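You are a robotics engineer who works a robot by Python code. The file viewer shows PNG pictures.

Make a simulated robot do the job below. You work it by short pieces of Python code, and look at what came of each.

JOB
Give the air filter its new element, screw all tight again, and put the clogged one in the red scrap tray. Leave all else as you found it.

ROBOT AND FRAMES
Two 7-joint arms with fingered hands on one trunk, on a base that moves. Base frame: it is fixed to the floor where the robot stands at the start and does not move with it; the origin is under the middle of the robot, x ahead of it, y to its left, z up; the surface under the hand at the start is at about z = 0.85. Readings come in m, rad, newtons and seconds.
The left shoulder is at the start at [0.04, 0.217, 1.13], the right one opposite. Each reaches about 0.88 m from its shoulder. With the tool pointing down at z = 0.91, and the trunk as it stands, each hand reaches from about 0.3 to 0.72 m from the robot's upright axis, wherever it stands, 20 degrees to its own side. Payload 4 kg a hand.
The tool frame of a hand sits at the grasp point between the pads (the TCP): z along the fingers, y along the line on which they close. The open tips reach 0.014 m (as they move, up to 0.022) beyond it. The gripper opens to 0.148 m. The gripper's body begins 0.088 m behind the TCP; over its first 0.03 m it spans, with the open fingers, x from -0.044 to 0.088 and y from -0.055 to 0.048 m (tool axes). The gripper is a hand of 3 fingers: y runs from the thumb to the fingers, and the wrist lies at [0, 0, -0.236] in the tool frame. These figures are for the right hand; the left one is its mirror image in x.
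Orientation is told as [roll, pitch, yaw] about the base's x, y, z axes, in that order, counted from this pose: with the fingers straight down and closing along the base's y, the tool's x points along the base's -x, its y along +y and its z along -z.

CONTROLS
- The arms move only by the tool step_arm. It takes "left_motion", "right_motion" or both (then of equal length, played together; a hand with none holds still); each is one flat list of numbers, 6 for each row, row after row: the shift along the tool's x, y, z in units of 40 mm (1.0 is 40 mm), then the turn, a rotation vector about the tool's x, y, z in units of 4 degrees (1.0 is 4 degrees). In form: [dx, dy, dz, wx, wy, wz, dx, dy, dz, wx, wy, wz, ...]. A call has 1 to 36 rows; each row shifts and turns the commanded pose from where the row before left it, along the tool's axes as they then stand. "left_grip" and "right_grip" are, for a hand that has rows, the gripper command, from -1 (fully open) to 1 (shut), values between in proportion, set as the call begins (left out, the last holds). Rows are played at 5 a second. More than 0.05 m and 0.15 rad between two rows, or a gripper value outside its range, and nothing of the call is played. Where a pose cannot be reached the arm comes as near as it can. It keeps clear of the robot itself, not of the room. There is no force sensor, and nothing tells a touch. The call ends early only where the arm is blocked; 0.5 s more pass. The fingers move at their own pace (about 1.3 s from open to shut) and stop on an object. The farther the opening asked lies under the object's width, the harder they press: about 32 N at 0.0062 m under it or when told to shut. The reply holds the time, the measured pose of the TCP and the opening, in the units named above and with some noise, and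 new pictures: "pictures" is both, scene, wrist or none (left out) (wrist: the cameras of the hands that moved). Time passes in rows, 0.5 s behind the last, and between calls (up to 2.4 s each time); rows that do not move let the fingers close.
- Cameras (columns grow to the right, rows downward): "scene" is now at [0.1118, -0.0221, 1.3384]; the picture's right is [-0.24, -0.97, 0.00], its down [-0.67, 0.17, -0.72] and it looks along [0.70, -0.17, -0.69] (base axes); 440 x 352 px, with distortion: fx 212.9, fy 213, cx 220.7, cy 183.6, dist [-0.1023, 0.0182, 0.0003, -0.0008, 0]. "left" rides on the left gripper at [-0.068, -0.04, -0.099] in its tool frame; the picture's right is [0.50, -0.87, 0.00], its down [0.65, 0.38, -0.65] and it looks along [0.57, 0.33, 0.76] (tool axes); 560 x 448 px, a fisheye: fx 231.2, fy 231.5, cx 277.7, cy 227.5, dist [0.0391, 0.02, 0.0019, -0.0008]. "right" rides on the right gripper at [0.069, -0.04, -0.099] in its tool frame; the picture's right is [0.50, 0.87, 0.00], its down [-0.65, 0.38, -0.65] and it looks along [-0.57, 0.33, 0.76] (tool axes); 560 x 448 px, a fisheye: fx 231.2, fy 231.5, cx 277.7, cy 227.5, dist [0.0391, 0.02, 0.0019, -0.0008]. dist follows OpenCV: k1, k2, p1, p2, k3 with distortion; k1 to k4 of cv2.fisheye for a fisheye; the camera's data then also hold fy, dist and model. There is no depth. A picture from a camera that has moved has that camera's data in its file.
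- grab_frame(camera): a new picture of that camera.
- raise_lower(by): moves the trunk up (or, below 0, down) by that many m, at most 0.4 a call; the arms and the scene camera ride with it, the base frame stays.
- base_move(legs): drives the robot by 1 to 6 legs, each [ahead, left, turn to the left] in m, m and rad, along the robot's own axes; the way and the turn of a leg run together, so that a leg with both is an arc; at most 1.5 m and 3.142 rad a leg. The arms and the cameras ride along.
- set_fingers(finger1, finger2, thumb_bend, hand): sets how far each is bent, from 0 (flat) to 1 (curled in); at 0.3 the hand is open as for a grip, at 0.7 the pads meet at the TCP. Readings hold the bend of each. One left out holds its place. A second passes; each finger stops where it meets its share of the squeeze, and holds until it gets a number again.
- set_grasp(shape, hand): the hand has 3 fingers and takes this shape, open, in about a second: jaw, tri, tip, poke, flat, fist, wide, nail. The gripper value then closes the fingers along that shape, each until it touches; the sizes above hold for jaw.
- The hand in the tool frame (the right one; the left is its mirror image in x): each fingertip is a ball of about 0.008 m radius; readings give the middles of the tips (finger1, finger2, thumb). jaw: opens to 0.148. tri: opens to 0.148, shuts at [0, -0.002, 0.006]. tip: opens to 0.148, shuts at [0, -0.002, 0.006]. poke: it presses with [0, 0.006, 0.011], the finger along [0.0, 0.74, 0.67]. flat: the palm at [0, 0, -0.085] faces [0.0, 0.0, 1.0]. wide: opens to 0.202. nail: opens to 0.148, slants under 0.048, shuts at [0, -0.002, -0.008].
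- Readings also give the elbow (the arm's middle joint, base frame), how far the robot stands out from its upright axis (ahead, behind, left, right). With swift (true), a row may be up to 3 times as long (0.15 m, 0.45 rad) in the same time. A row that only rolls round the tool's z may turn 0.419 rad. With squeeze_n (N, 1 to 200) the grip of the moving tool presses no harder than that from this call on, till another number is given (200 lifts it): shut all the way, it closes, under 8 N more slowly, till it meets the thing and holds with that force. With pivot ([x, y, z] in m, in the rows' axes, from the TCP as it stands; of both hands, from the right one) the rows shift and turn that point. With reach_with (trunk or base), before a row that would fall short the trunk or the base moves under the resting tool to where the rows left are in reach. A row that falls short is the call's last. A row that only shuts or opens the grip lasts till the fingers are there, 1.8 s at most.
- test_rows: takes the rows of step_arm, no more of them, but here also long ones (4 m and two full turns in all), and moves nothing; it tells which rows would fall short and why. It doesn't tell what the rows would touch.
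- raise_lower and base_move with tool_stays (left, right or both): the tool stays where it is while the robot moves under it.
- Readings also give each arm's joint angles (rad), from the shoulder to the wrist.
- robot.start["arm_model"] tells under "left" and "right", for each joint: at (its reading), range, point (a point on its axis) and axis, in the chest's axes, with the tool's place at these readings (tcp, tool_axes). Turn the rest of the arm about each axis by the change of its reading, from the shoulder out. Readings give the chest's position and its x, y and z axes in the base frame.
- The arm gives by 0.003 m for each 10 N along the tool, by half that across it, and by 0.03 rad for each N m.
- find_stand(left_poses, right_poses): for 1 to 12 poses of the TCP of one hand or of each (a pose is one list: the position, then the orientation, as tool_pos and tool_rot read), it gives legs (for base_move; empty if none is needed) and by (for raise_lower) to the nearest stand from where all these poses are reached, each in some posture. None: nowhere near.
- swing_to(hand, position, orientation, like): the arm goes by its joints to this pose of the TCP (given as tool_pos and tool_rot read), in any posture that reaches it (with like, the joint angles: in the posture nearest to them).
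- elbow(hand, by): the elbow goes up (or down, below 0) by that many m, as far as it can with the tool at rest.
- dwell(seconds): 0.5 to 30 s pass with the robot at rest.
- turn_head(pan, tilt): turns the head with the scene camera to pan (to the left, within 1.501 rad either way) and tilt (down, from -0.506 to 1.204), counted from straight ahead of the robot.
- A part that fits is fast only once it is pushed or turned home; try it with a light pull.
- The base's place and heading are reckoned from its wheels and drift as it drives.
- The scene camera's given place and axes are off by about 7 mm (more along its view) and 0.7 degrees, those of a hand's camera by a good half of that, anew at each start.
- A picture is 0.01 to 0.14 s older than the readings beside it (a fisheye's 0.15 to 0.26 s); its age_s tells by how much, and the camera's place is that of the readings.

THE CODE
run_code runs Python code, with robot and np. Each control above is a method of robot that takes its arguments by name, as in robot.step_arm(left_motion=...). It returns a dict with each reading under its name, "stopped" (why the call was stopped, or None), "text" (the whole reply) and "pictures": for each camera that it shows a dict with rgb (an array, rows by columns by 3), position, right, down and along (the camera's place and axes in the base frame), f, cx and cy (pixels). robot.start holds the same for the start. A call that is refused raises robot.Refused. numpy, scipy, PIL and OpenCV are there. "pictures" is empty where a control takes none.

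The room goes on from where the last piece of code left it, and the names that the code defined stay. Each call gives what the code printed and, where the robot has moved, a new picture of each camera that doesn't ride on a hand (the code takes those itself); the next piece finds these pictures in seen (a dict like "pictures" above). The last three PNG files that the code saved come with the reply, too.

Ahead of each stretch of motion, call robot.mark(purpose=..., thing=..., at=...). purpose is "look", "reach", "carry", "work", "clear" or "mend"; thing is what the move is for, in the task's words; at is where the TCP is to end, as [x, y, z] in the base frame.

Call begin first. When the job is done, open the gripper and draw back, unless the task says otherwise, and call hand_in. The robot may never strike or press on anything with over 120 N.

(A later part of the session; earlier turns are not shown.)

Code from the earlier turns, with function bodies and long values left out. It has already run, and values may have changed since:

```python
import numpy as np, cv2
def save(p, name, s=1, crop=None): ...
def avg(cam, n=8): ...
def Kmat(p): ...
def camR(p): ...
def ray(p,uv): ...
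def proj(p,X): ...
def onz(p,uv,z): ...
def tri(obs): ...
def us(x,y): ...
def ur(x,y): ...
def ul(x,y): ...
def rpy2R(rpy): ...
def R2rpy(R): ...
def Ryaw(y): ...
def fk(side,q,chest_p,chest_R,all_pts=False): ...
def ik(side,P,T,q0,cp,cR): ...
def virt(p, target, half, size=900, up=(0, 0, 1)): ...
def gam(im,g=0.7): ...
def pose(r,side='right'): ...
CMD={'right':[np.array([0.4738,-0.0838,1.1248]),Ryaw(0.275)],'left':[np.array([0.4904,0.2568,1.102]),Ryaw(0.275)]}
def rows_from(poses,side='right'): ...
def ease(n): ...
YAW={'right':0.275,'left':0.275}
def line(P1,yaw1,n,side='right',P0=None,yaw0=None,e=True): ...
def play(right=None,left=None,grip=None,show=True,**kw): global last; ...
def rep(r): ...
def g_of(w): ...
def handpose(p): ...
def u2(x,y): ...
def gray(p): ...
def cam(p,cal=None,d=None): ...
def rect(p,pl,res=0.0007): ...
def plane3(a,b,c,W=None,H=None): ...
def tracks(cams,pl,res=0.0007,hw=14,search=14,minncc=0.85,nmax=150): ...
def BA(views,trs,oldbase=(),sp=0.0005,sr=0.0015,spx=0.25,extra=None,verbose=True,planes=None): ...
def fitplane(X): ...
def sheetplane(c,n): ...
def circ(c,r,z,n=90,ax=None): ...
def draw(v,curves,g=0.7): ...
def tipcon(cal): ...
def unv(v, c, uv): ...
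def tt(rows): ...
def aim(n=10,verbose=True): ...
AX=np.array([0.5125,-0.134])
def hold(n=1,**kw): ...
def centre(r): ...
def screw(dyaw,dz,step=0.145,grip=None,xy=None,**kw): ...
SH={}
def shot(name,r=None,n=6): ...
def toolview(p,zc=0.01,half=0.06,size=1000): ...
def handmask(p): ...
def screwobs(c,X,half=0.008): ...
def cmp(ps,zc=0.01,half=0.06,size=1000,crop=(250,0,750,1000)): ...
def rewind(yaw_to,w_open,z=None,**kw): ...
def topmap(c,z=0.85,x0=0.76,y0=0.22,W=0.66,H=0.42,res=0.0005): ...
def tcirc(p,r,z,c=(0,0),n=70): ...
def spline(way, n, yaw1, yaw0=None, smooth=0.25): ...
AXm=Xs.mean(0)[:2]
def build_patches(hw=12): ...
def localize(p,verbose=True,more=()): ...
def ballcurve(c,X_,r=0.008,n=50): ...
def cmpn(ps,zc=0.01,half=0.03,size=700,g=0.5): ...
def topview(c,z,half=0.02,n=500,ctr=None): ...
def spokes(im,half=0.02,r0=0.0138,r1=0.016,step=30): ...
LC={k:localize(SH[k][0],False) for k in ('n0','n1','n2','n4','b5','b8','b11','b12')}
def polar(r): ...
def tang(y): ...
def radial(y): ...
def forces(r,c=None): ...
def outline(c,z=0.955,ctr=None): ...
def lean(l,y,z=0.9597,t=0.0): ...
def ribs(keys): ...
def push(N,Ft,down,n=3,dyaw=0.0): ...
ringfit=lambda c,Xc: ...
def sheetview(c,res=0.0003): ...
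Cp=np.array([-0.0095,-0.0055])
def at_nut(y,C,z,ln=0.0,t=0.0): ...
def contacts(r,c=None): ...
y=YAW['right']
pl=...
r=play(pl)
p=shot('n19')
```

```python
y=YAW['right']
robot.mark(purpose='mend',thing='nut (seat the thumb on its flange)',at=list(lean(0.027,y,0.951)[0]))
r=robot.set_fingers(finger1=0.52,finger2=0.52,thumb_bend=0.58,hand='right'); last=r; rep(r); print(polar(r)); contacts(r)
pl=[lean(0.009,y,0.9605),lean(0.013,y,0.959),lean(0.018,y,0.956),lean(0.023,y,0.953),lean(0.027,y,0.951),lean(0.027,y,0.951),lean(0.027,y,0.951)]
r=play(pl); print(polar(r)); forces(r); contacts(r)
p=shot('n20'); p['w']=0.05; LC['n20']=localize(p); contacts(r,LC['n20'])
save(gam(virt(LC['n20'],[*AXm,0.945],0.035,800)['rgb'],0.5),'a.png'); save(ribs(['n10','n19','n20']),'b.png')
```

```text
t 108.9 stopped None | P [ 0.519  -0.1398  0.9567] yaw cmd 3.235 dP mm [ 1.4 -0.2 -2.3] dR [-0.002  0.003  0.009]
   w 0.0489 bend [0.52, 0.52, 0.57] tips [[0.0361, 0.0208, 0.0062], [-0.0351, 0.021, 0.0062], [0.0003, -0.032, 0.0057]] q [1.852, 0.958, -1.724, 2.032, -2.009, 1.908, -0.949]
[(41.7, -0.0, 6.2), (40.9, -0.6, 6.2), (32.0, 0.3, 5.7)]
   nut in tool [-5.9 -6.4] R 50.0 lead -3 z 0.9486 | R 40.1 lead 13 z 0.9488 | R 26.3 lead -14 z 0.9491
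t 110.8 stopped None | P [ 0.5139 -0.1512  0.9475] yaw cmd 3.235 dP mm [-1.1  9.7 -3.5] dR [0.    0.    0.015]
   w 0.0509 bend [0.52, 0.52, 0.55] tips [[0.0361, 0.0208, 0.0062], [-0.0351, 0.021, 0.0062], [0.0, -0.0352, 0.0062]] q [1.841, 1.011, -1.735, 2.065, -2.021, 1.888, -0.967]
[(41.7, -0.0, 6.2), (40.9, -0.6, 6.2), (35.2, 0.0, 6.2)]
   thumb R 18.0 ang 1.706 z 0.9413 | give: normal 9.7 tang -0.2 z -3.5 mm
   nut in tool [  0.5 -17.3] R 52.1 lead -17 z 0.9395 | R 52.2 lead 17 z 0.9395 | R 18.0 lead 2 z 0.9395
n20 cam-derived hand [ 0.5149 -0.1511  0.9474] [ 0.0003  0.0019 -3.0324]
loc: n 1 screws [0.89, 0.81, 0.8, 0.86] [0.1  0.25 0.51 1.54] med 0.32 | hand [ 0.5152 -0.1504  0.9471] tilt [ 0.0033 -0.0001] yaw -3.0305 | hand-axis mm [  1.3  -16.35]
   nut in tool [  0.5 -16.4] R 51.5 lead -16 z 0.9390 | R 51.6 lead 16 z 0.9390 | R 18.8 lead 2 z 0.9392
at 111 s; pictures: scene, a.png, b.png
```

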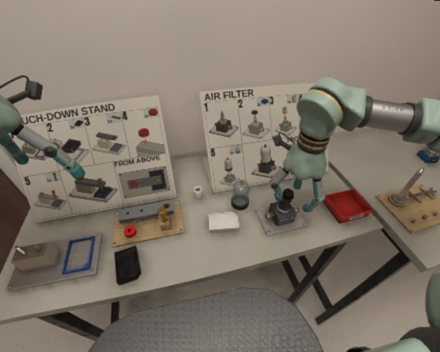

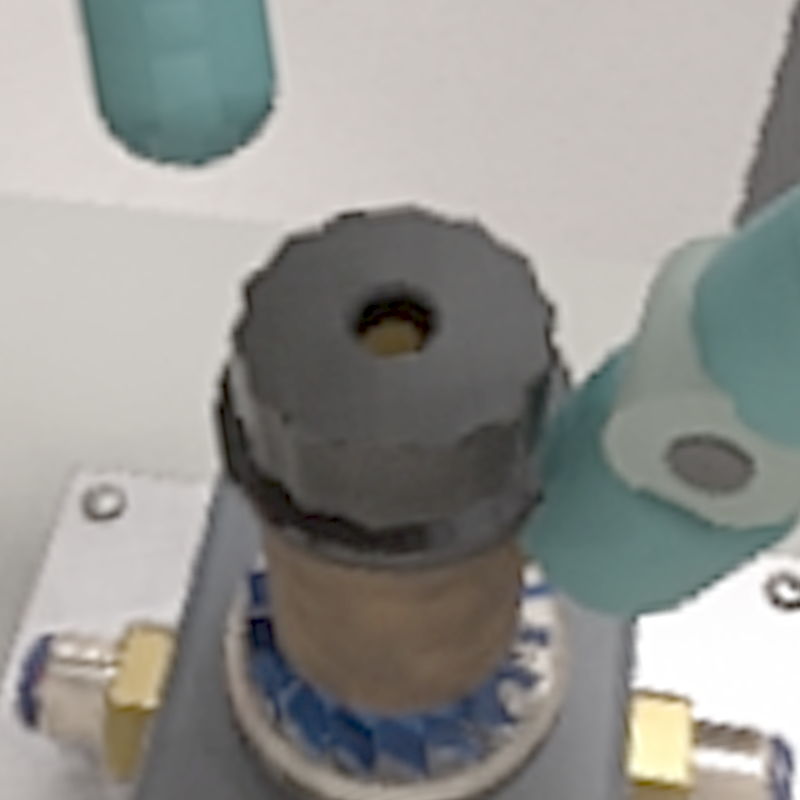

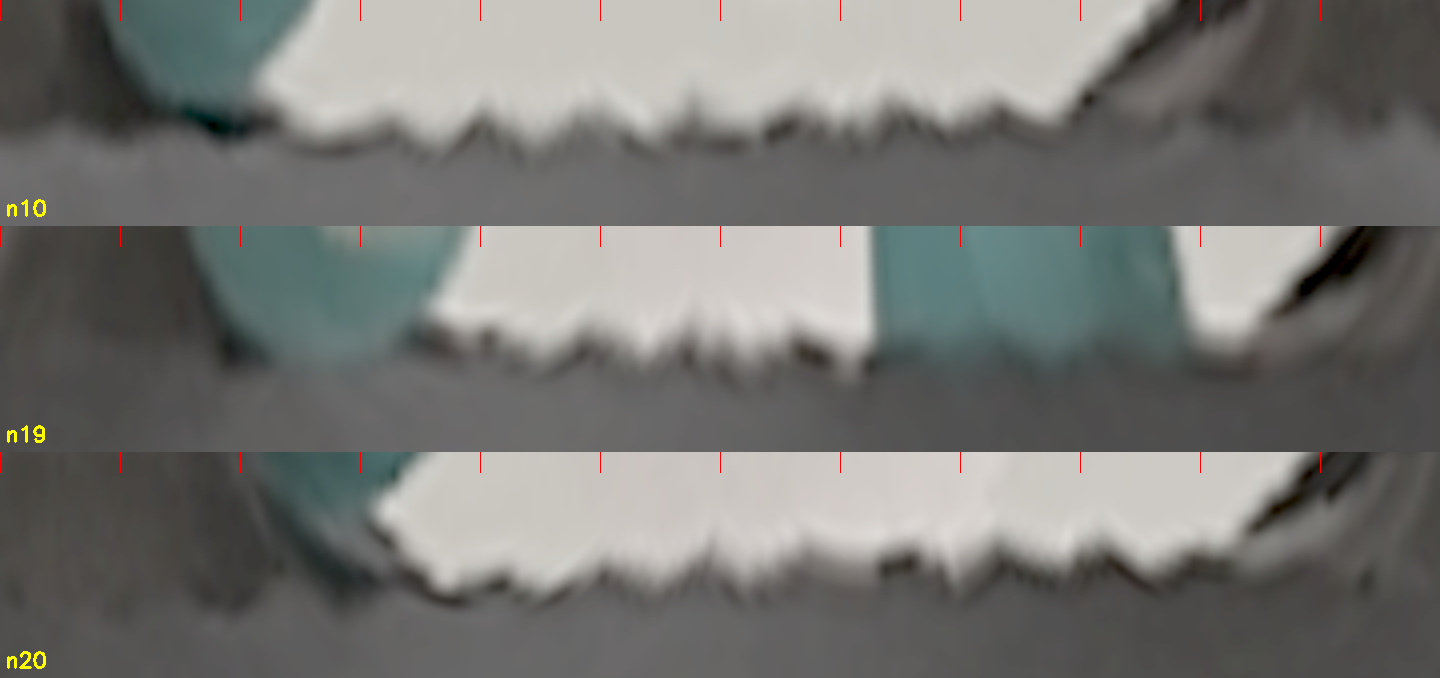

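```python
robot.mark(purpose='work',thing='break the nut loose with the thumb',at=list(lean(0.031,y,0.957,0.008)[0]))
pl=[lean(0.029,y,0.954),lean(0.031,y,0.957)]+[lean(0.031,y,0.957,t) for t in (0.002,0.004,0.006,0.008,0.008,0.008)]
r=play(pl); print(polar(r)); forces(r); contacts(r)
p=shot('n21'); p['w']=0.05; LC['n21']=localize(p); contacts(r,LC['n21'])
save(gam(virt(LC['n21'],[*AXm,0.945],0.035,800)['rgb'],0.5),'a.png'); save(ribs(['n10','n20','n21']),'b.png')
```

```text
t 113.0 stopped None | P [ 0.5068 -0.1693  0.9569] yaw cmd 3.235 dP mm [-0.6 -3.7 -0.1] dR [0.001 0.001 0.003]
   w 0.0342 bend [0.52, 0.52, 0.63] tips [[0.0361, 0.0208, 0.0062], [-0.0351, 0.021, 0.0062], [0.0002, -0.0128, -0.001]] q [1.869, 1.044, -1.735, 2.084, -2.018, 1.923, -0.986]
[(41.7, -0.0, 6.2), (40.9, -0.6, 6.2), (12.8, 0.2, -1.0)]
   thumb R 23.5 ang -1.861 z 0.9579 | give: normal 3.7 tang 0.5 z -0.1 mm
   nut in tool [  9.1 -34.6] R 61.6 lead -34 z 0.9488 | R 71.0 lead 22 z 0.9489 | R 23.5 lead 158 z 0.9561
n21 cam-derived hand [ 0.5091 -0.1702  0.955 ] [-0.0004 -0.0004 -3.0444]
loc: n 0 screws [0.9, 0.48, 0.83, 0.85] [0.16 2.19 0.29] med 0.29 | hand [ 0.5105 -0.1689  0.9552] tilt [0.0023 0.    ] yaw -3.0458 | hand-axis mm [ -3.44 -34.8 ]
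   nut in tool [  6.7 -34.3] R 62.4 lead -32 z 0.9472 | R 69.3 lead 23 z 0.9472 | R 22.5 lead 163 z 0.9544
at 113 s; pictures: scene, a.png, b.png
```

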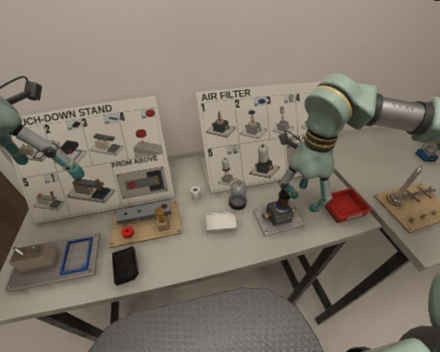

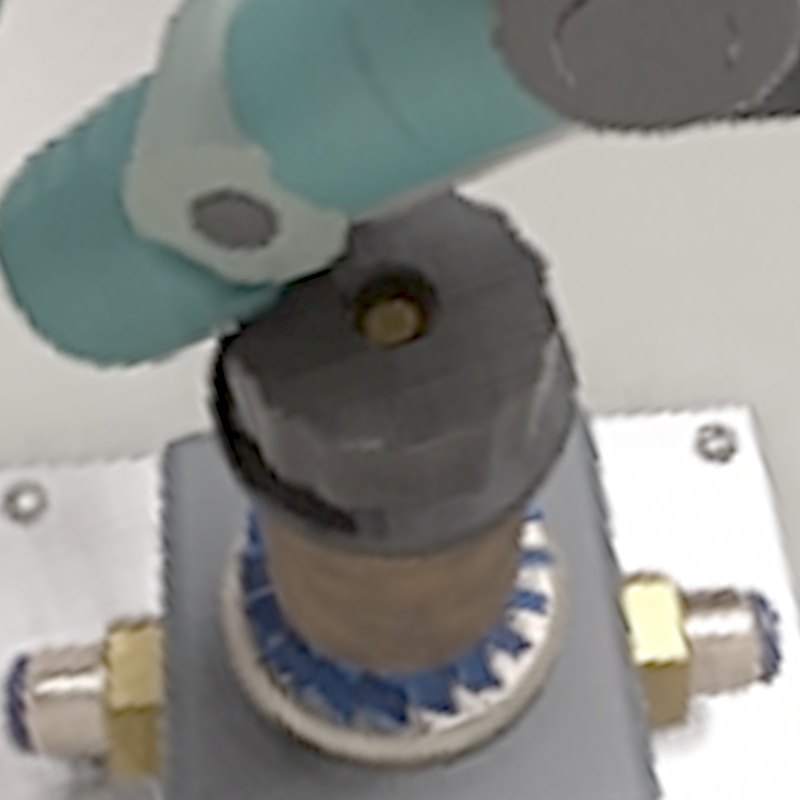

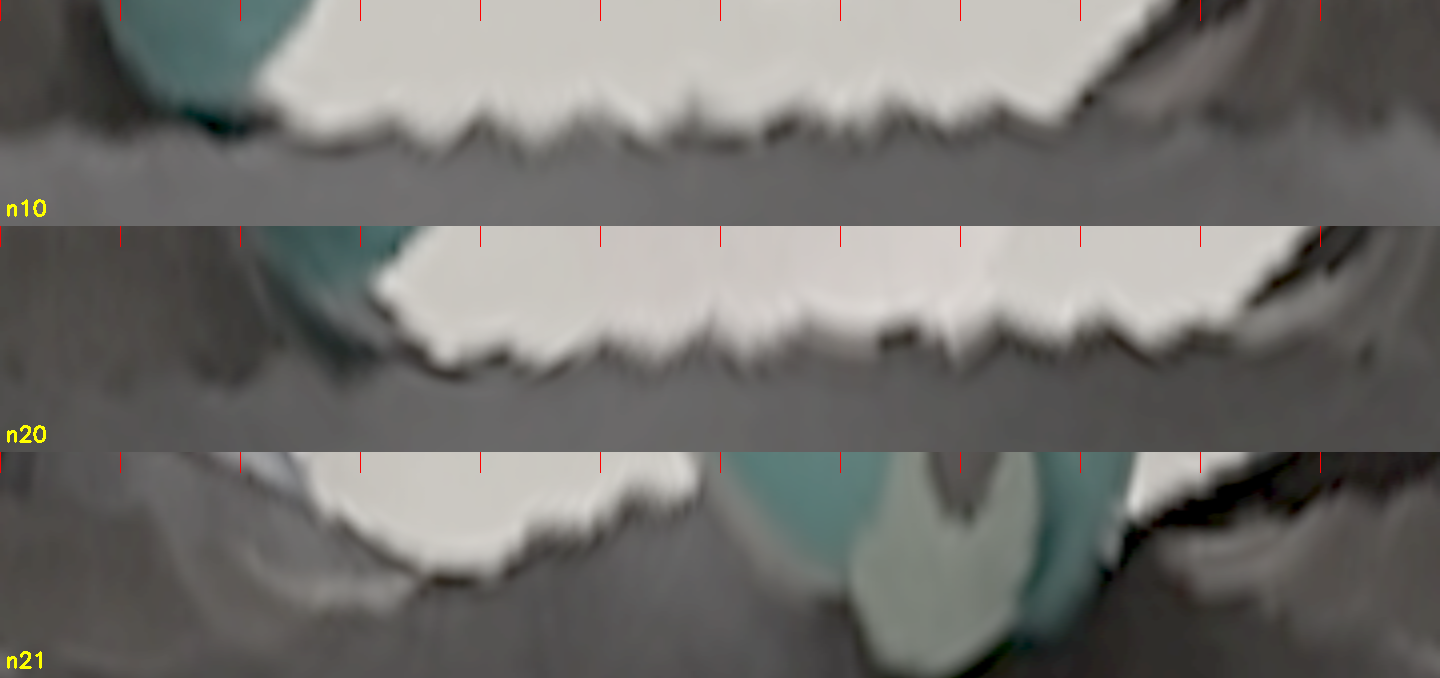

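```python
robot.mark(purpose='mend',thing='nut (thumb ran past it; lift clear and look)',at=[*AX,0.977])
P0=CMD['right'][0].copy()
r=play([(P0+[0,0,0.010],y),(P0+[0,0,0.020],y)])
r=play(line([*AX,0.977],y,4),grip=g_of(0.044)); print(polar(r))
r=robot.dwell(seconds=0.5); last=r
p=shot('n22'); p['w']=0.044; LC['n22']=localize(p)
v=virt(LC['n22'],[*AXm,0.935],0.035,900)
save(draw(v,[circ(AXm,0.013,0.955),circ(AXm,0.0157,0.942),circ(AXm,0.0035,0.955,30)],0.5),'a.png'); save(ribs(['n4','n10','n22']),'b.png')
```

```text
t 114.1 stopped None | P [ 0.5035 -0.1761  0.969 ] yaw cmd 3.235 dP mm [ -3.9 -10.5  -8. ] dR [-0.02   0.019  0.006]
   w 0.0423 bend [0.52, 0.52, 0.61] tips [[0.0361, 0.0208, 0.0062], [-0.0351, 0.021, 0.0062], [0.0002, -0.024, 0.0047]] q [1.908, 1.031, -1.744, 2.073, -2.007, 1.981, -1.016]
t 115.6 stopped None | P [ 0.5118 -0.1347  0.9754] yaw cmd 3.235 dP mm [-0.7 -0.7 -1.6] dR [-0.003  0.001  0.008]
   w 0.0424 bend [0.58, 0.59, 0.58] tips [[0.0266, 0.014, 0.0057], [-0.0252, 0.0145, 0.0052], [-0.0008, -0.0299, 0.0055]] q [1.885, 0.942, -1.705, 2.037, -1.99, 1.948, -0.948]
[(30.0, -1.2, 5.7), (29.1, 0.0, 5.2), (29.9, -0.8, 5.5)]
n22 cam-derived hand [ 0.5131 -0.134   0.9756] [ 0.0014 -0.0021 -3.0409]
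loc: n 2 screws [0.89, 0.83, 0.43, 0.84] [0.16 0.54 0.88] med 0.23 | hand [ 0.5143 -0.1335  0.9745] tilt [0.0004 0.0043] yaw -3.04 | hand-axis mm [0.34 0.58]
at 116 s; pictures: scene, a.png, b.png
```

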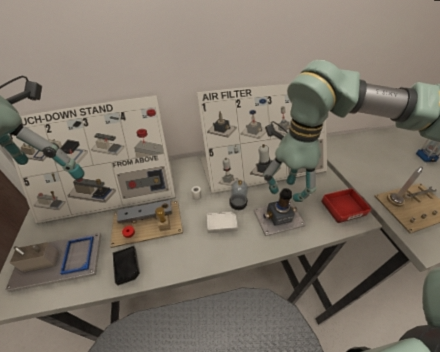

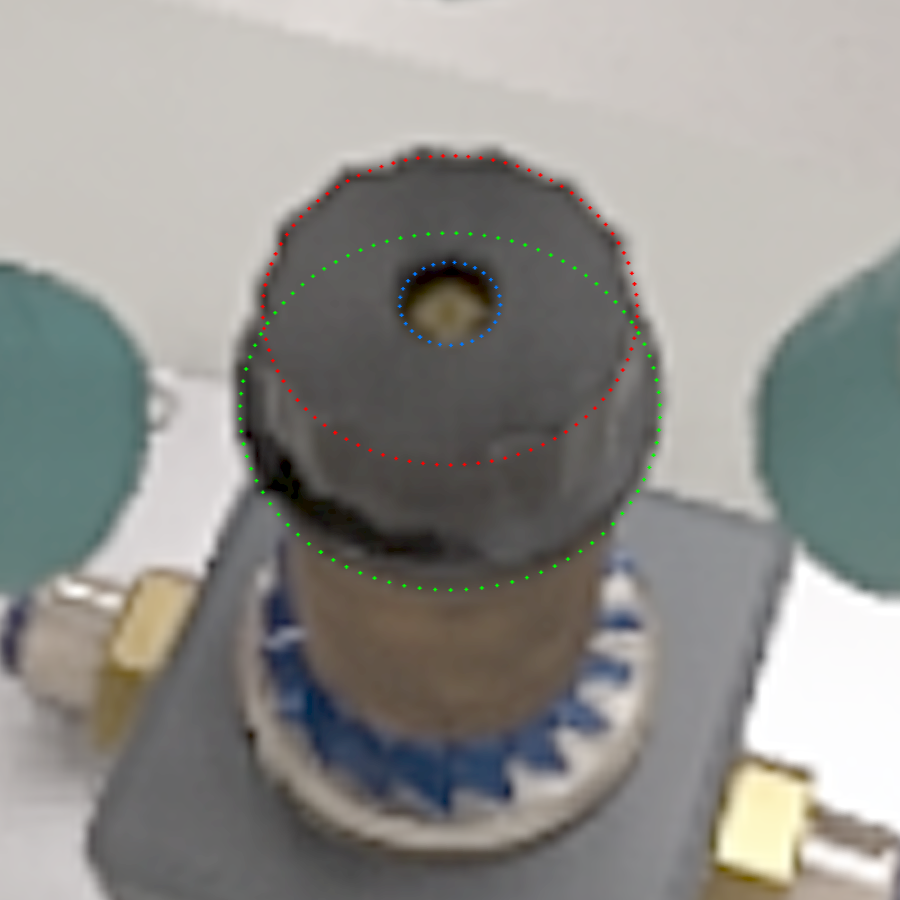

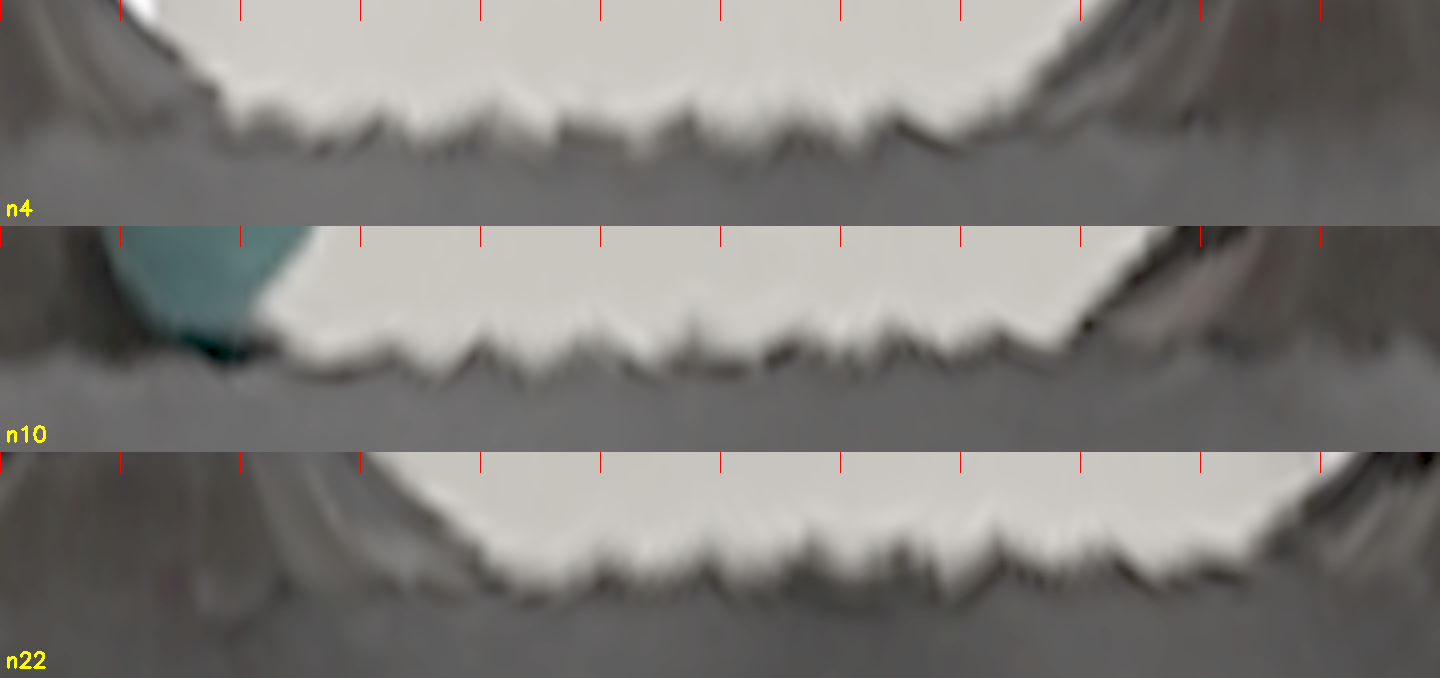

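```python
y0=YAW['right']
robot.mark(purpose='mend',thing='nut (grip anew with all three fingers)',at=[*AX,0.959])
r=play(line([*AX,0.959],y0,4))
r=hold(grip=g_of(0.0195)); print(polar(r)); contacts(r)
def strut(y0,dy,t,ln,z=0.959,R=0.0172):
    th=AX+(R-ln)*radial(y0)+t*tang(y0)
    return (np.r_[th-R*radial(y0+dy),z],y0+dy)
robot.mark(purpose='work',thing='break the nut loose',at=list(strut(y0,-0.25,0.009,0.003)[0]))
pl=[strut(y0,-0.25*k,0.009*k,0.003*k,0.959-0.001*k) for k in (0.15,0.3,0.45,0.6,0.75,0.9,1,1,1,1)]
r=play(pl); print(polar(r)); forces(r); contacts(r)
p=shot('n23'); p['w']=0.024; LC['n23']=localize(p); contacts(r,LC['n23'])
save(gam(virt(LC['n23'],[*AXm,0.945],0.035,800)['rgb'],0.5),'a.png'); save(ribs(['n10','n22','n23']),'b.png')
```

```text
t 117.3 stopped None | P [ 0.5138 -0.1344  0.9569] yaw cmd 3.235 dP mm [ 1.3 -0.4 -2.1] dR [-0.003  0.001  0.008]
   w 0.0425 bend [0.58, 0.58, 0.58] tips [[0.0258, 0.0143, 0.006], [-0.0252, 0.0145, 0.0052], [-0.0008, -0.0299, 0.0055]] q [1.845, 0.949, -1.712, 2.047, -2.012, 1.913, -0.927]
t 118.6 stopped None | P [ 0.5132 -0.1334  0.9589] yaw cmd 3.235 dP mm [ 0.7  0.6 -0.1] dR [-0.007 -0.004  0.005]
   w 0.0266 bend [0.66, 0.66, 0.63] tips [[0.0151, 0.0089, 0.0041], [-0.0136, 0.0081, 0.0038], [0.0004, -0.0176, 0.0043]] q [1.848, 0.944, -1.712, 2.047, -2.014, 1.918, -0.923]
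[(17.5, 0.2, 4.1), (15.8, -0.2, 3.8), (17.6, 0.4, 4.3)]
   nut in tool [-0.8  0.5] R 18.0 lead 2 z 0.9531 | R 14.9 lead 1 z 0.9533 | R 18.1 lead -4 z 0.9527
t 121.0 stopped None | P [ 0.5062 -0.1337  0.9591] yaw cmd 2.985 dP mm [6.7 4.  1.1] dR [ 0.004 -0.026  0.006]
   w 0.0256 bend [0.65, 0.69, 0.63] tips [[0.0202, 0.0039, 0.0046], [-0.0083, 0.0108, 0.0041], [-0.0001, -0.0188, 0.0053]] q [1.827, 0.972, -1.669, 2.107, -2.044, 1.929, -0.641]
[(19.4, -6.7, 4.6), (12.6, -5.2, 4.1), (18.8, -0.1, 5.3)]
   thumb R 19.2 ang 1.751 z 0.9539 | give: normal 2.7 tang -7.3 z 1.1 mm
   nut in tool [ 6.1 -0.6] R 14.8 lead 12 z 0.9532 | R 18.4 lead 8 z 0.9529 | R 19.2 lead 19 z 0.9521
n23 cam-derived hand [ 0.5096 -0.1343  0.958 ] [-0.0113  0.0273  2.9911]
loc: n 0 screws [0.88, 0.87, 0.81] [0.16 0.23 1.46] med 0.23 | hand [ 0.509  -0.1342  0.9584] tilt [ 0.0079 -0.027 ] yaw 2.9936 | hand-axis mm [-4.95 -0.13]
   nut in tool [ 4.7 -0.8] R 16.2 lead 13 z 0.9525 | R 17.5 lead 12 z 0.9522 | R 18.6 lead 15 z 0.9516
at 121 s; pictures: scene, a.png, b.png
```

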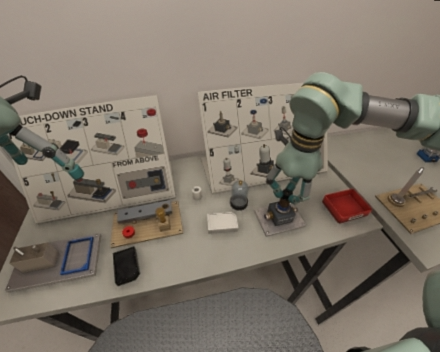

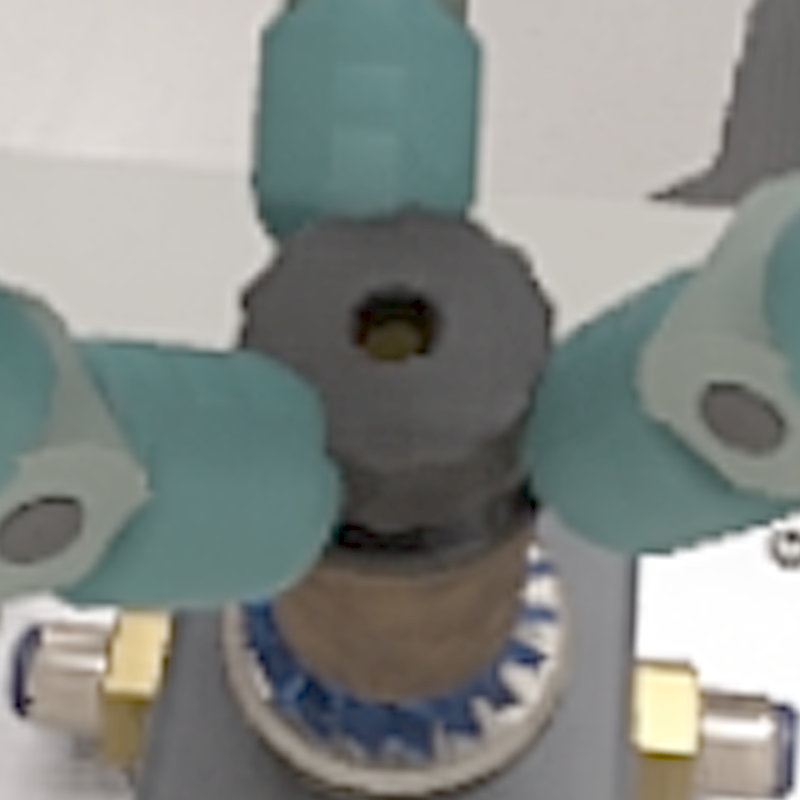

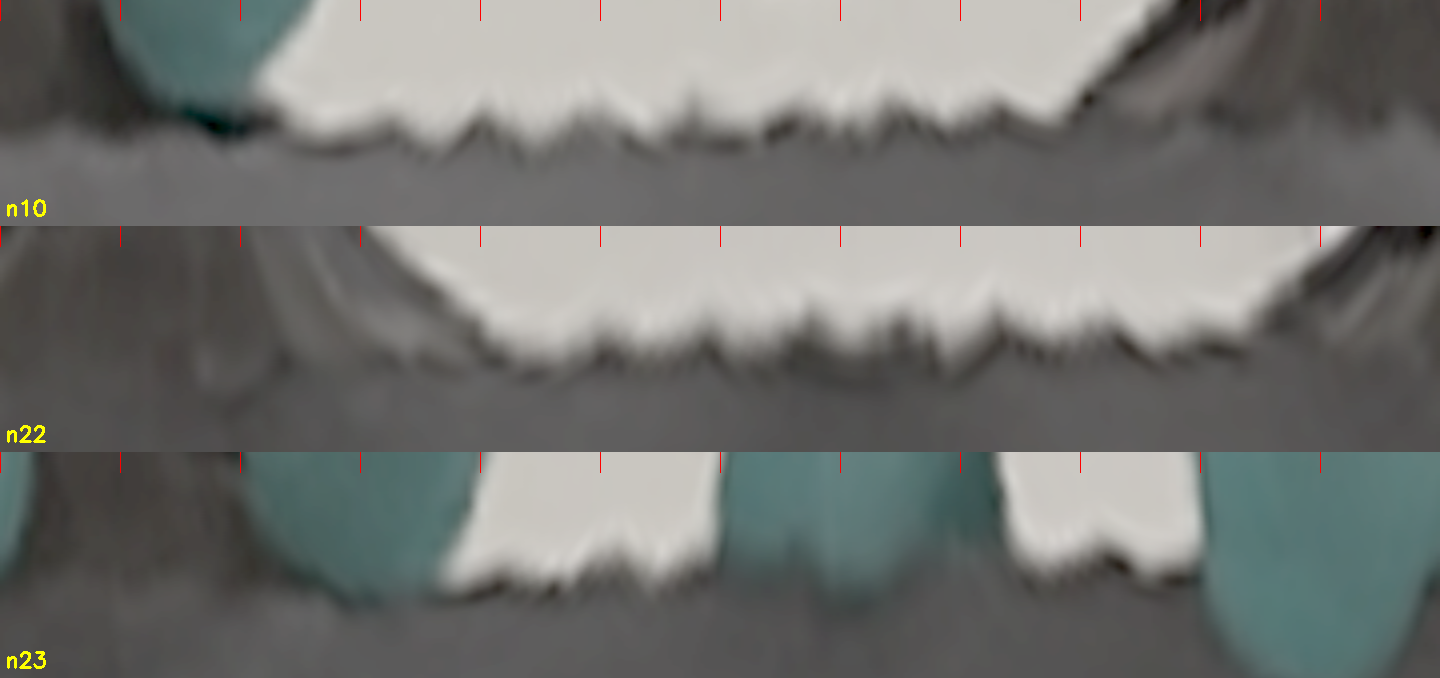

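```python
pl=[strut(y0,-0.25-0.15*k,0.009+0.007*k,0.003+0.007*k,0.958-0.002*k) for k in (0.2,0.4,0.6,0.8,1,1,1,1)]
r=play(pl); print(polar(r)); forces(r); contacts(r)
p=shot('n24'); p['w']=0.024; LC['n24']=localize(p); contacts(r,LC['n24'])
save(gam(virt(LC['n24'],[*AXm,0.945],0.035,800)['rgb'],0.5),'a.png'); save(ribs(['n22','n23','n24']),'b.png')
```

```text
t 123.3 stopped None | P [ 0.5009 -0.1372  0.9586] yaw cmd 2.835 dP mm [10.2  7.5  2.6] dR [ 0.014 -0.032  0.011]
   w 0.0251 bend [0.64, 0.73, 0.62] tips [[0.0253, -0.0022, 0.003], [-0.0008, 0.0076, 0.0005], [-0.0003, -0.0215, 0.006]] q [1.813, 0.997, -1.641, 2.143, -2.054, 1.936, -0.485]
[(20.8, -14.6, 3.0), (4.5, -6.2, 0.5), (21.5, -0.3, 6.0)]
   thumb R 18.4 ang 1.872 z 0.9531 | give: normal 4.2 tang -12.0 z 2.6 mm
   nut in tool [10.  -6.3] R 15.8 lead 15 z 0.9545 | R 17.6 lead 22 z 0.9561 | R 18.4 lead 34 z 0.9513
n24 cam-derived hand [ 0.5009 -0.1361  0.9582] [-0.0239  0.0291  2.8458]
loc: n 0 screws [0.88, 0.86] [0.12 0.2 ] med 0.16 | hand [ 0.5021 -0.1363  0.9579] tilt [ 0.0144 -0.0358] yaw 2.8479 | hand-axis mm [-11.79  -2.23]
   nut in tool [10.5 -5.4] R 15.2 lead 18 z 0.9539 | R 17.2 lead 19 z 0.9554 | R 19.4 lead 34 z 0.9506
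at 123 s; pictures: scene, a.png, b.png
```

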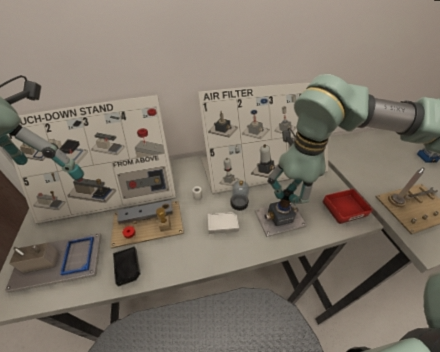

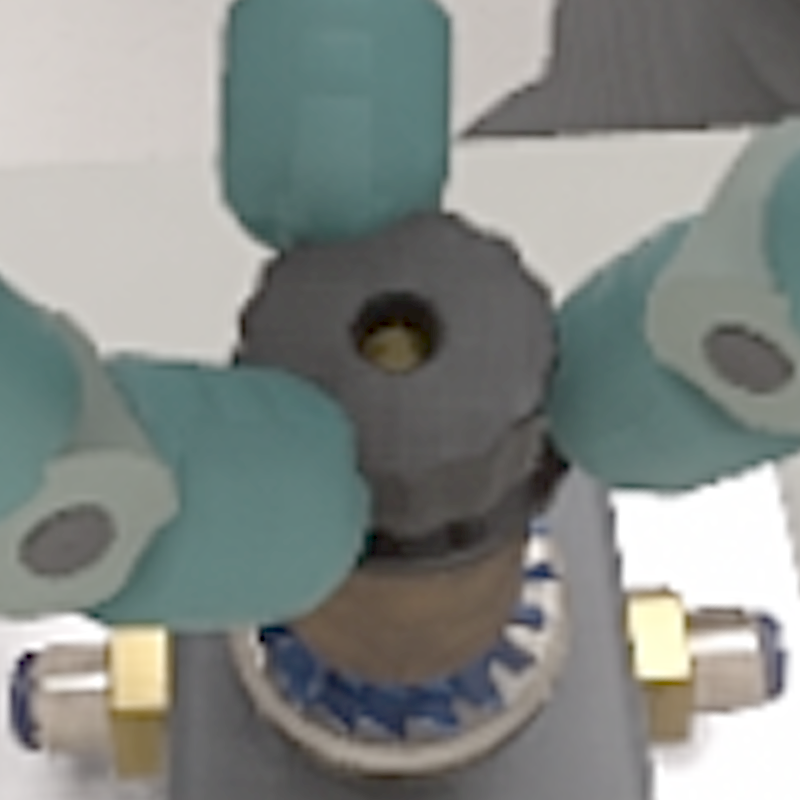

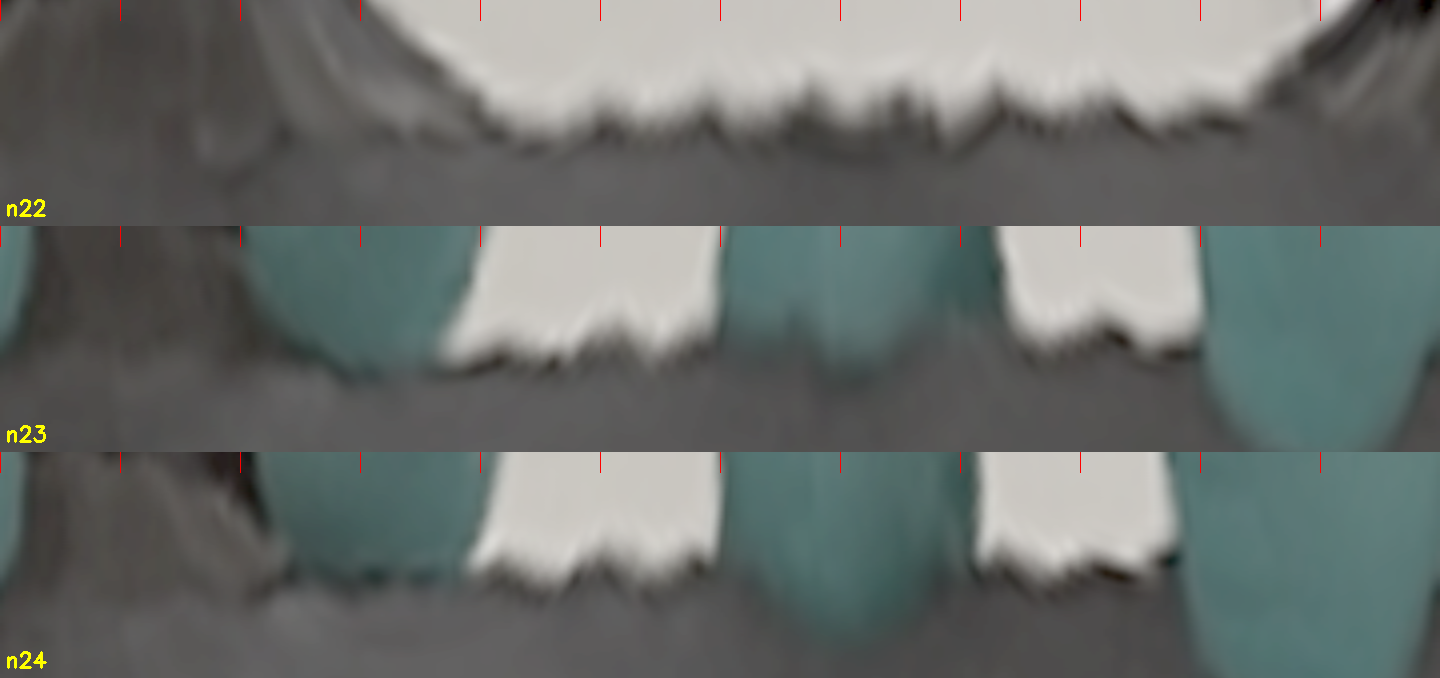

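```python
robot.mark(purpose='mend',thing='nut (fingers too weak; change to the palm)',at=[*AX,0.885])
y=YAW['right']
pl=line([*AX,0.961],y+0.2,3,e=False)+line([*AX,0.961],3.4,4,P0=[*AX,0.961],yaw0=y+0.2,e=False)
r=play(pl,grip=g_of(0.10)); print(polar(r))
r=robot.set_fingers(finger1=0.2,finger2=0.2,thumb_bend=0.2,hand='right'); last=r; rep(r); print(polar(r))
p=shot('p0'); p['w']=0.148; LC['p0']=localize(p)
print(tt(rows_from([(np.array([*AX,0.875]),Ryaw(3.4)),(np.array([*AX,0.85]),Ryaw(4.1))]))['text'])
save(p,'r.png',2); save(ribs(['n22','p0']),'b.png')
```

```text
t 125.3 stopped None | P [ 0.5126 -0.1347  0.9577] yaw cmd 3.400 dP mm [ 0.1 -0.7 -3.3] dR [0.001 0.003 0.002]
   w 0.1003 bend [0.43, 0.43, 0.43] tips [[0.0501, 0.0297, 0.0066], [-0.0502, 0.0285, 0.0055], [0.0001, -0.0584, 0.0059]] q [1.855, 0.948, -1.721, 2.047, -2.0, 1.906, -1.084]
[(58.2, 0.7, 6.6), (57.7, 0.4, 5.5), (58.4, 0.1, 5.9)]
t 126.7 stopped None | P [ 0.5126 -0.1346  0.9576] yaw cmd 3.400 dP mm [ 0.1 -0.6 -3.4] dR [0.002 0.001 0.002]
   w 0.1475 bend [0.2, 0.2, 0.16] tips [[0.0816, 0.0467, 0.0001], [-0.0817, 0.0466, 0.0006], [0.0, -0.0939, 0.0003]] q [1.855, 0.948, -1.721, 2.047, -2.0, 1.904, -1.084]
[(94.0, -0.4, 0.1), (94.1, 0.5, 0.6), (93.9, 0.0, 0.3)]
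p0 cam-derived hand [ 0.5144 -0.1347  0.9575] [-0.0034 -0.0003 -2.8813]
loc: n 7 screws [0.9, 0.77, 0.44, 0.86] [0.08 0.78 1.27] med 0.13 | hand [ 0.5138 -0.1335  0.9575] tilt [0.003  0.0033] yaw -2.8809 | hand-axis mm [-0.14  0.56]
every row is in reach
right fingertips at the last pose, as now bent (base frame): [[0.597, -0.094, 0.848], [0.505, -0.227, 0.848], [0.435, -0.08, 0.848]]
at 127 s; pictures: scene, r.png, b.png
```

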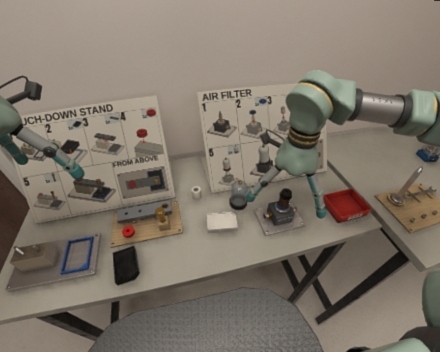

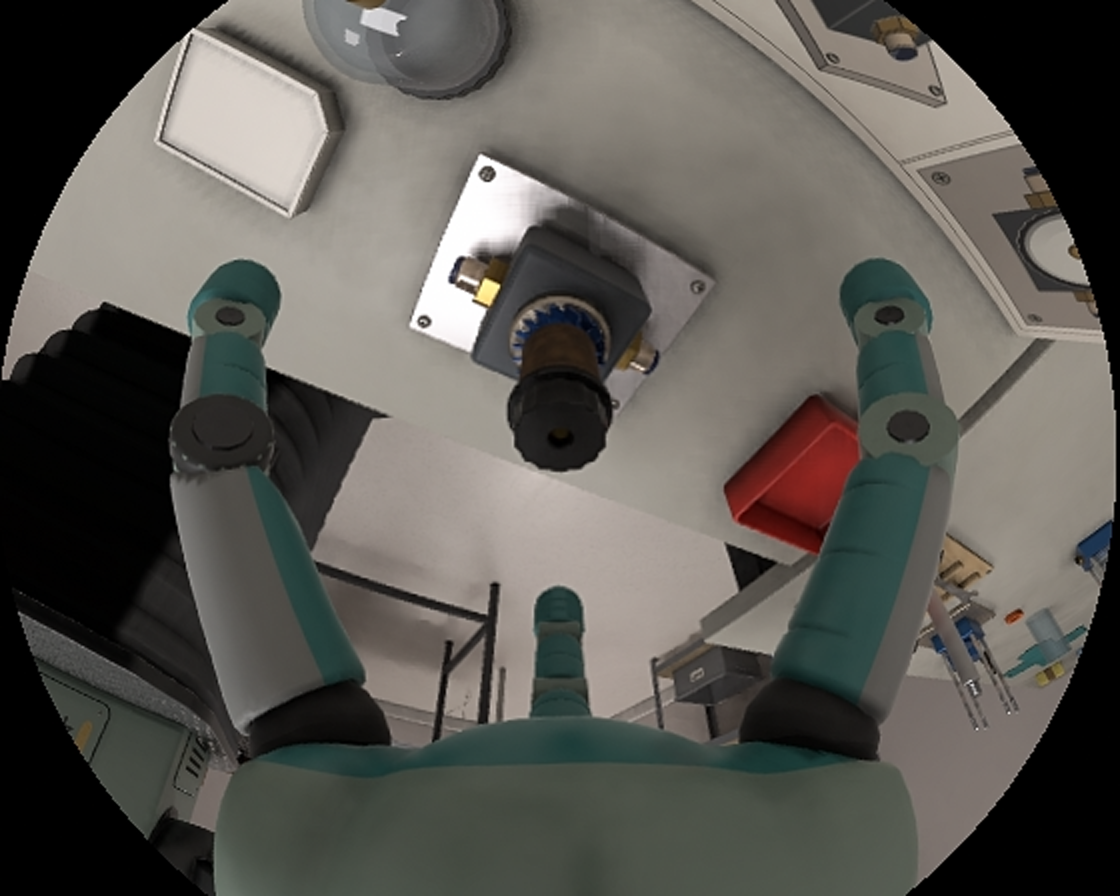

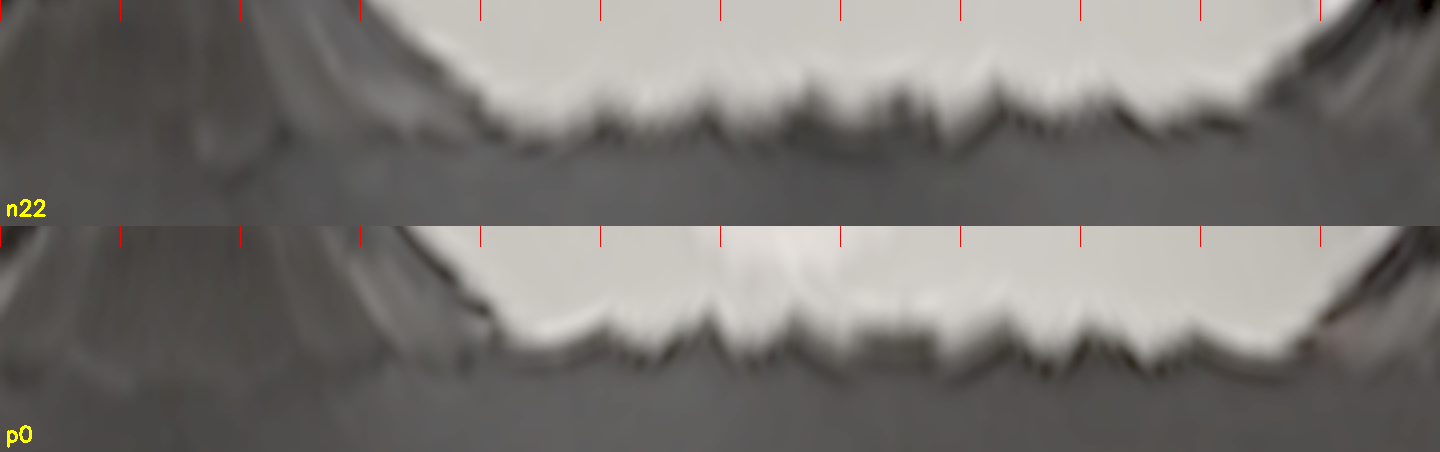

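```python
robot.mark(purpose='reach',thing='nut (palm on its top)',at=[*AX,0.867])
pl=line([*AX,0.878],3.4,6)+[(np.array([*AX,z]),3.4) for z in (0.874,0.870,0.867)]
r=play(pl); print(r['chest position'])
r=robot.dwell(seconds=0.5); last=r; rep(r)
p=shot('p1'); p['w']=0.148; LC['p1']=localize(p)
save(gam(p['rgb'],0.6),'r.png',2); save(gam(virt(LC['p1'],[*AXm,0.94],0.035,900)['rgb'],0.5),'a.png')
```

```text
t 128.9 stopped None | P [ 0.5139 -0.1331  0.8689] yaw cmd 3.400 dP mm [1.4 0.9 1.9] dR [0.006 0.001 0.002]
   w 0.1475 bend [0.2, 0.2, 0.1] tips [[0.0816, 0.0467, 0.0001], [-0.0807, 0.047, 0.0006], [0.0, -0.0939, 0.0003]] q [1.651, 0.955, -1.758, 2.066, -2.119, 1.724, -0.976]
[0.0319, 0.0056, 1.1291]
t 129.4 stopped None | P [ 0.5141 -0.1329  0.8686] yaw cmd 3.400 dP mm [1.6 1.1 1.6] dR [0.006 0.001 0.002]
   w 0.1475 bend [0.2, 0.2, 0.1] tips [[0.0816, 0.0467, 0.0001], [-0.0807, 0.047, 0.0006], [0.0, -0.0939, 0.0003]] q [1.649, 0.955, -1.758, 2.066, -2.119, 1.723, -0.976]
p1 cam-derived hand [ 0.5127 -0.1334  0.8678] [-0.0057  0.0026 -2.8809]
loc: n 0 screws [0.86, 0.6, 0.41, 0.74] [0.23 0.63] med 0.43 | hand [ 0.5143 -0.133   0.8702] tilt [0.0068 0.0008] yaw -2.881 | hand-axis mm [0.4  1.05]
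at 129 s; pictures: scene, r.png, a.png
```

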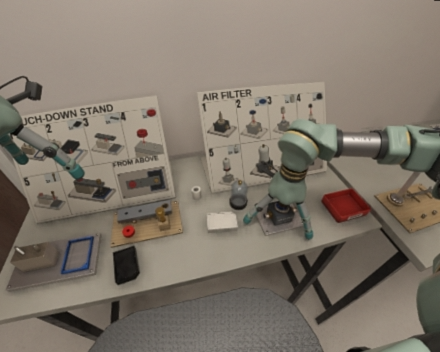

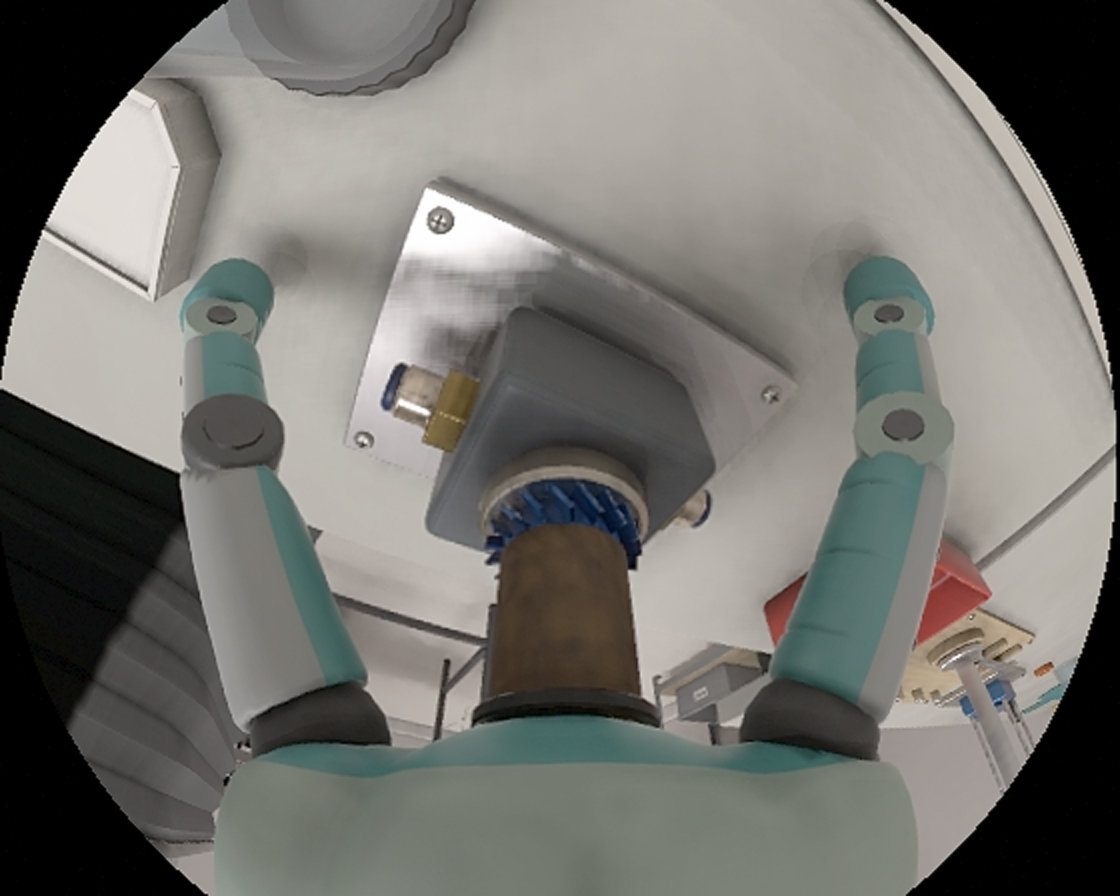

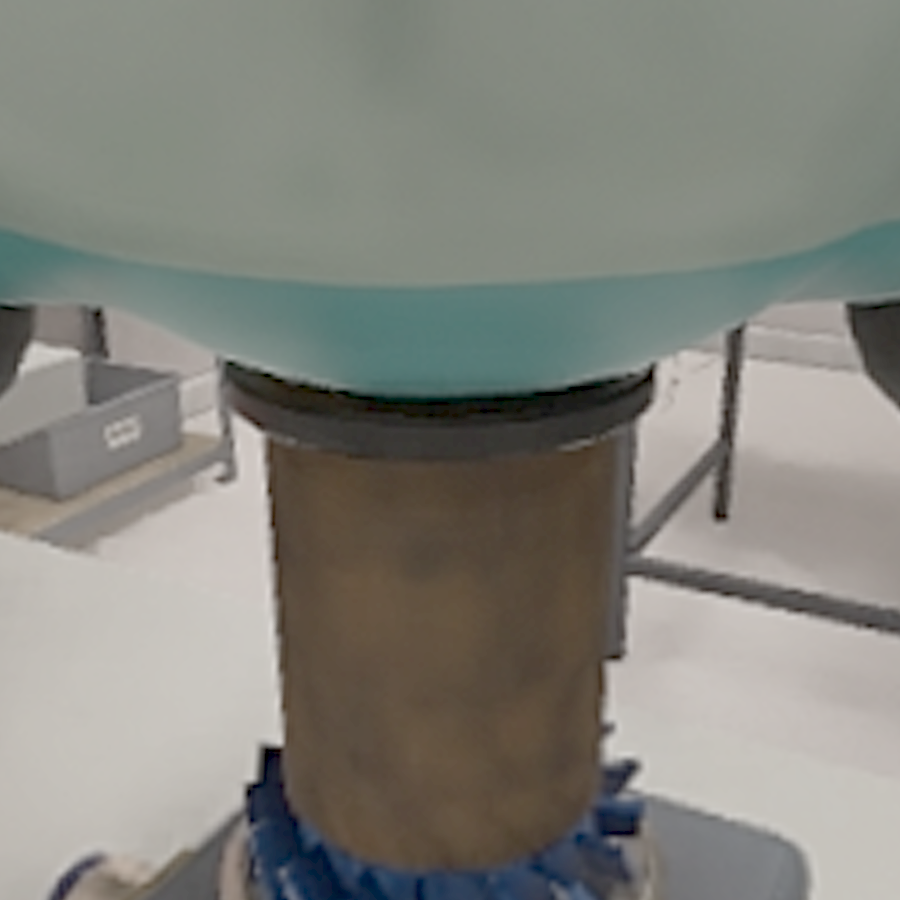

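```python
robot.mark(purpose='work',thing='break the nut loose with the palm',at=[*AX,0.866])
r=play(line([*AX,0.852],3.4,4,e=False)+[(np.array([*AX,0.852]),3.4)]); print(r['chest position'])
if r['right_tool_pos'][2]>0.861 and not r['stopped']:
    p=shot('p2')
    r=play(line([*AX,0.852],3.55,3,e=False)+[(np.array([*AX,0.852]),3.55)])
    p3=shot('p3')
    save(np.hstack([gam(virt(cam(q),[*AXm,0.925],0.035,700)['rgb'],0.5) for q in (p,p3)]),'a.png')
```

```text
t 130.5 stopped None | P [ 0.5135 -0.1317  0.8673] yaw cmd 3.400 dP mm [ 1.   2.3 15.3] dR [ 0.014 -0.014  0.01 ]
   w 0.1475 bend [0.2, 0.2, 0.1] tips [[0.0816, 0.0467, 0.0001], [-0.0807, 0.047, 0.0006], [0.0, -0.0939, 0.0003]] q [1.639, 0.955, -1.754, 2.061, -2.128, 1.707, -0.977]
[0.0286, 0.0048, 1.1292]
p2 cam-derived hand [ 0.5148 -0.1323  0.8668] [-0.0112  0.0196 -2.8745]
t 131.6 stopped None | P [ 0.5127 -0.1317  0.8665] yaw cmd 3.550 dP mm [ 0.2  2.3 14.5] dR [ 0.021 -0.015 -0.001]
   w 0.1475 bend [0.2, 0.2, 0.1] tips [[0.0816, 0.0467, 0.0001], [-0.0807, 0.047, 0.0006], [0.0, -0.0939, 0.0003]] q [1.651, 0.955, -1.77, 2.063, -2.117, 1.689, -1.112]
p3 cam-derived hand [ 0.5157 -0.1309  0.8668] [-0.0134  0.0228 -2.7318]
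at 132 s; pictures: scene, a.png
```

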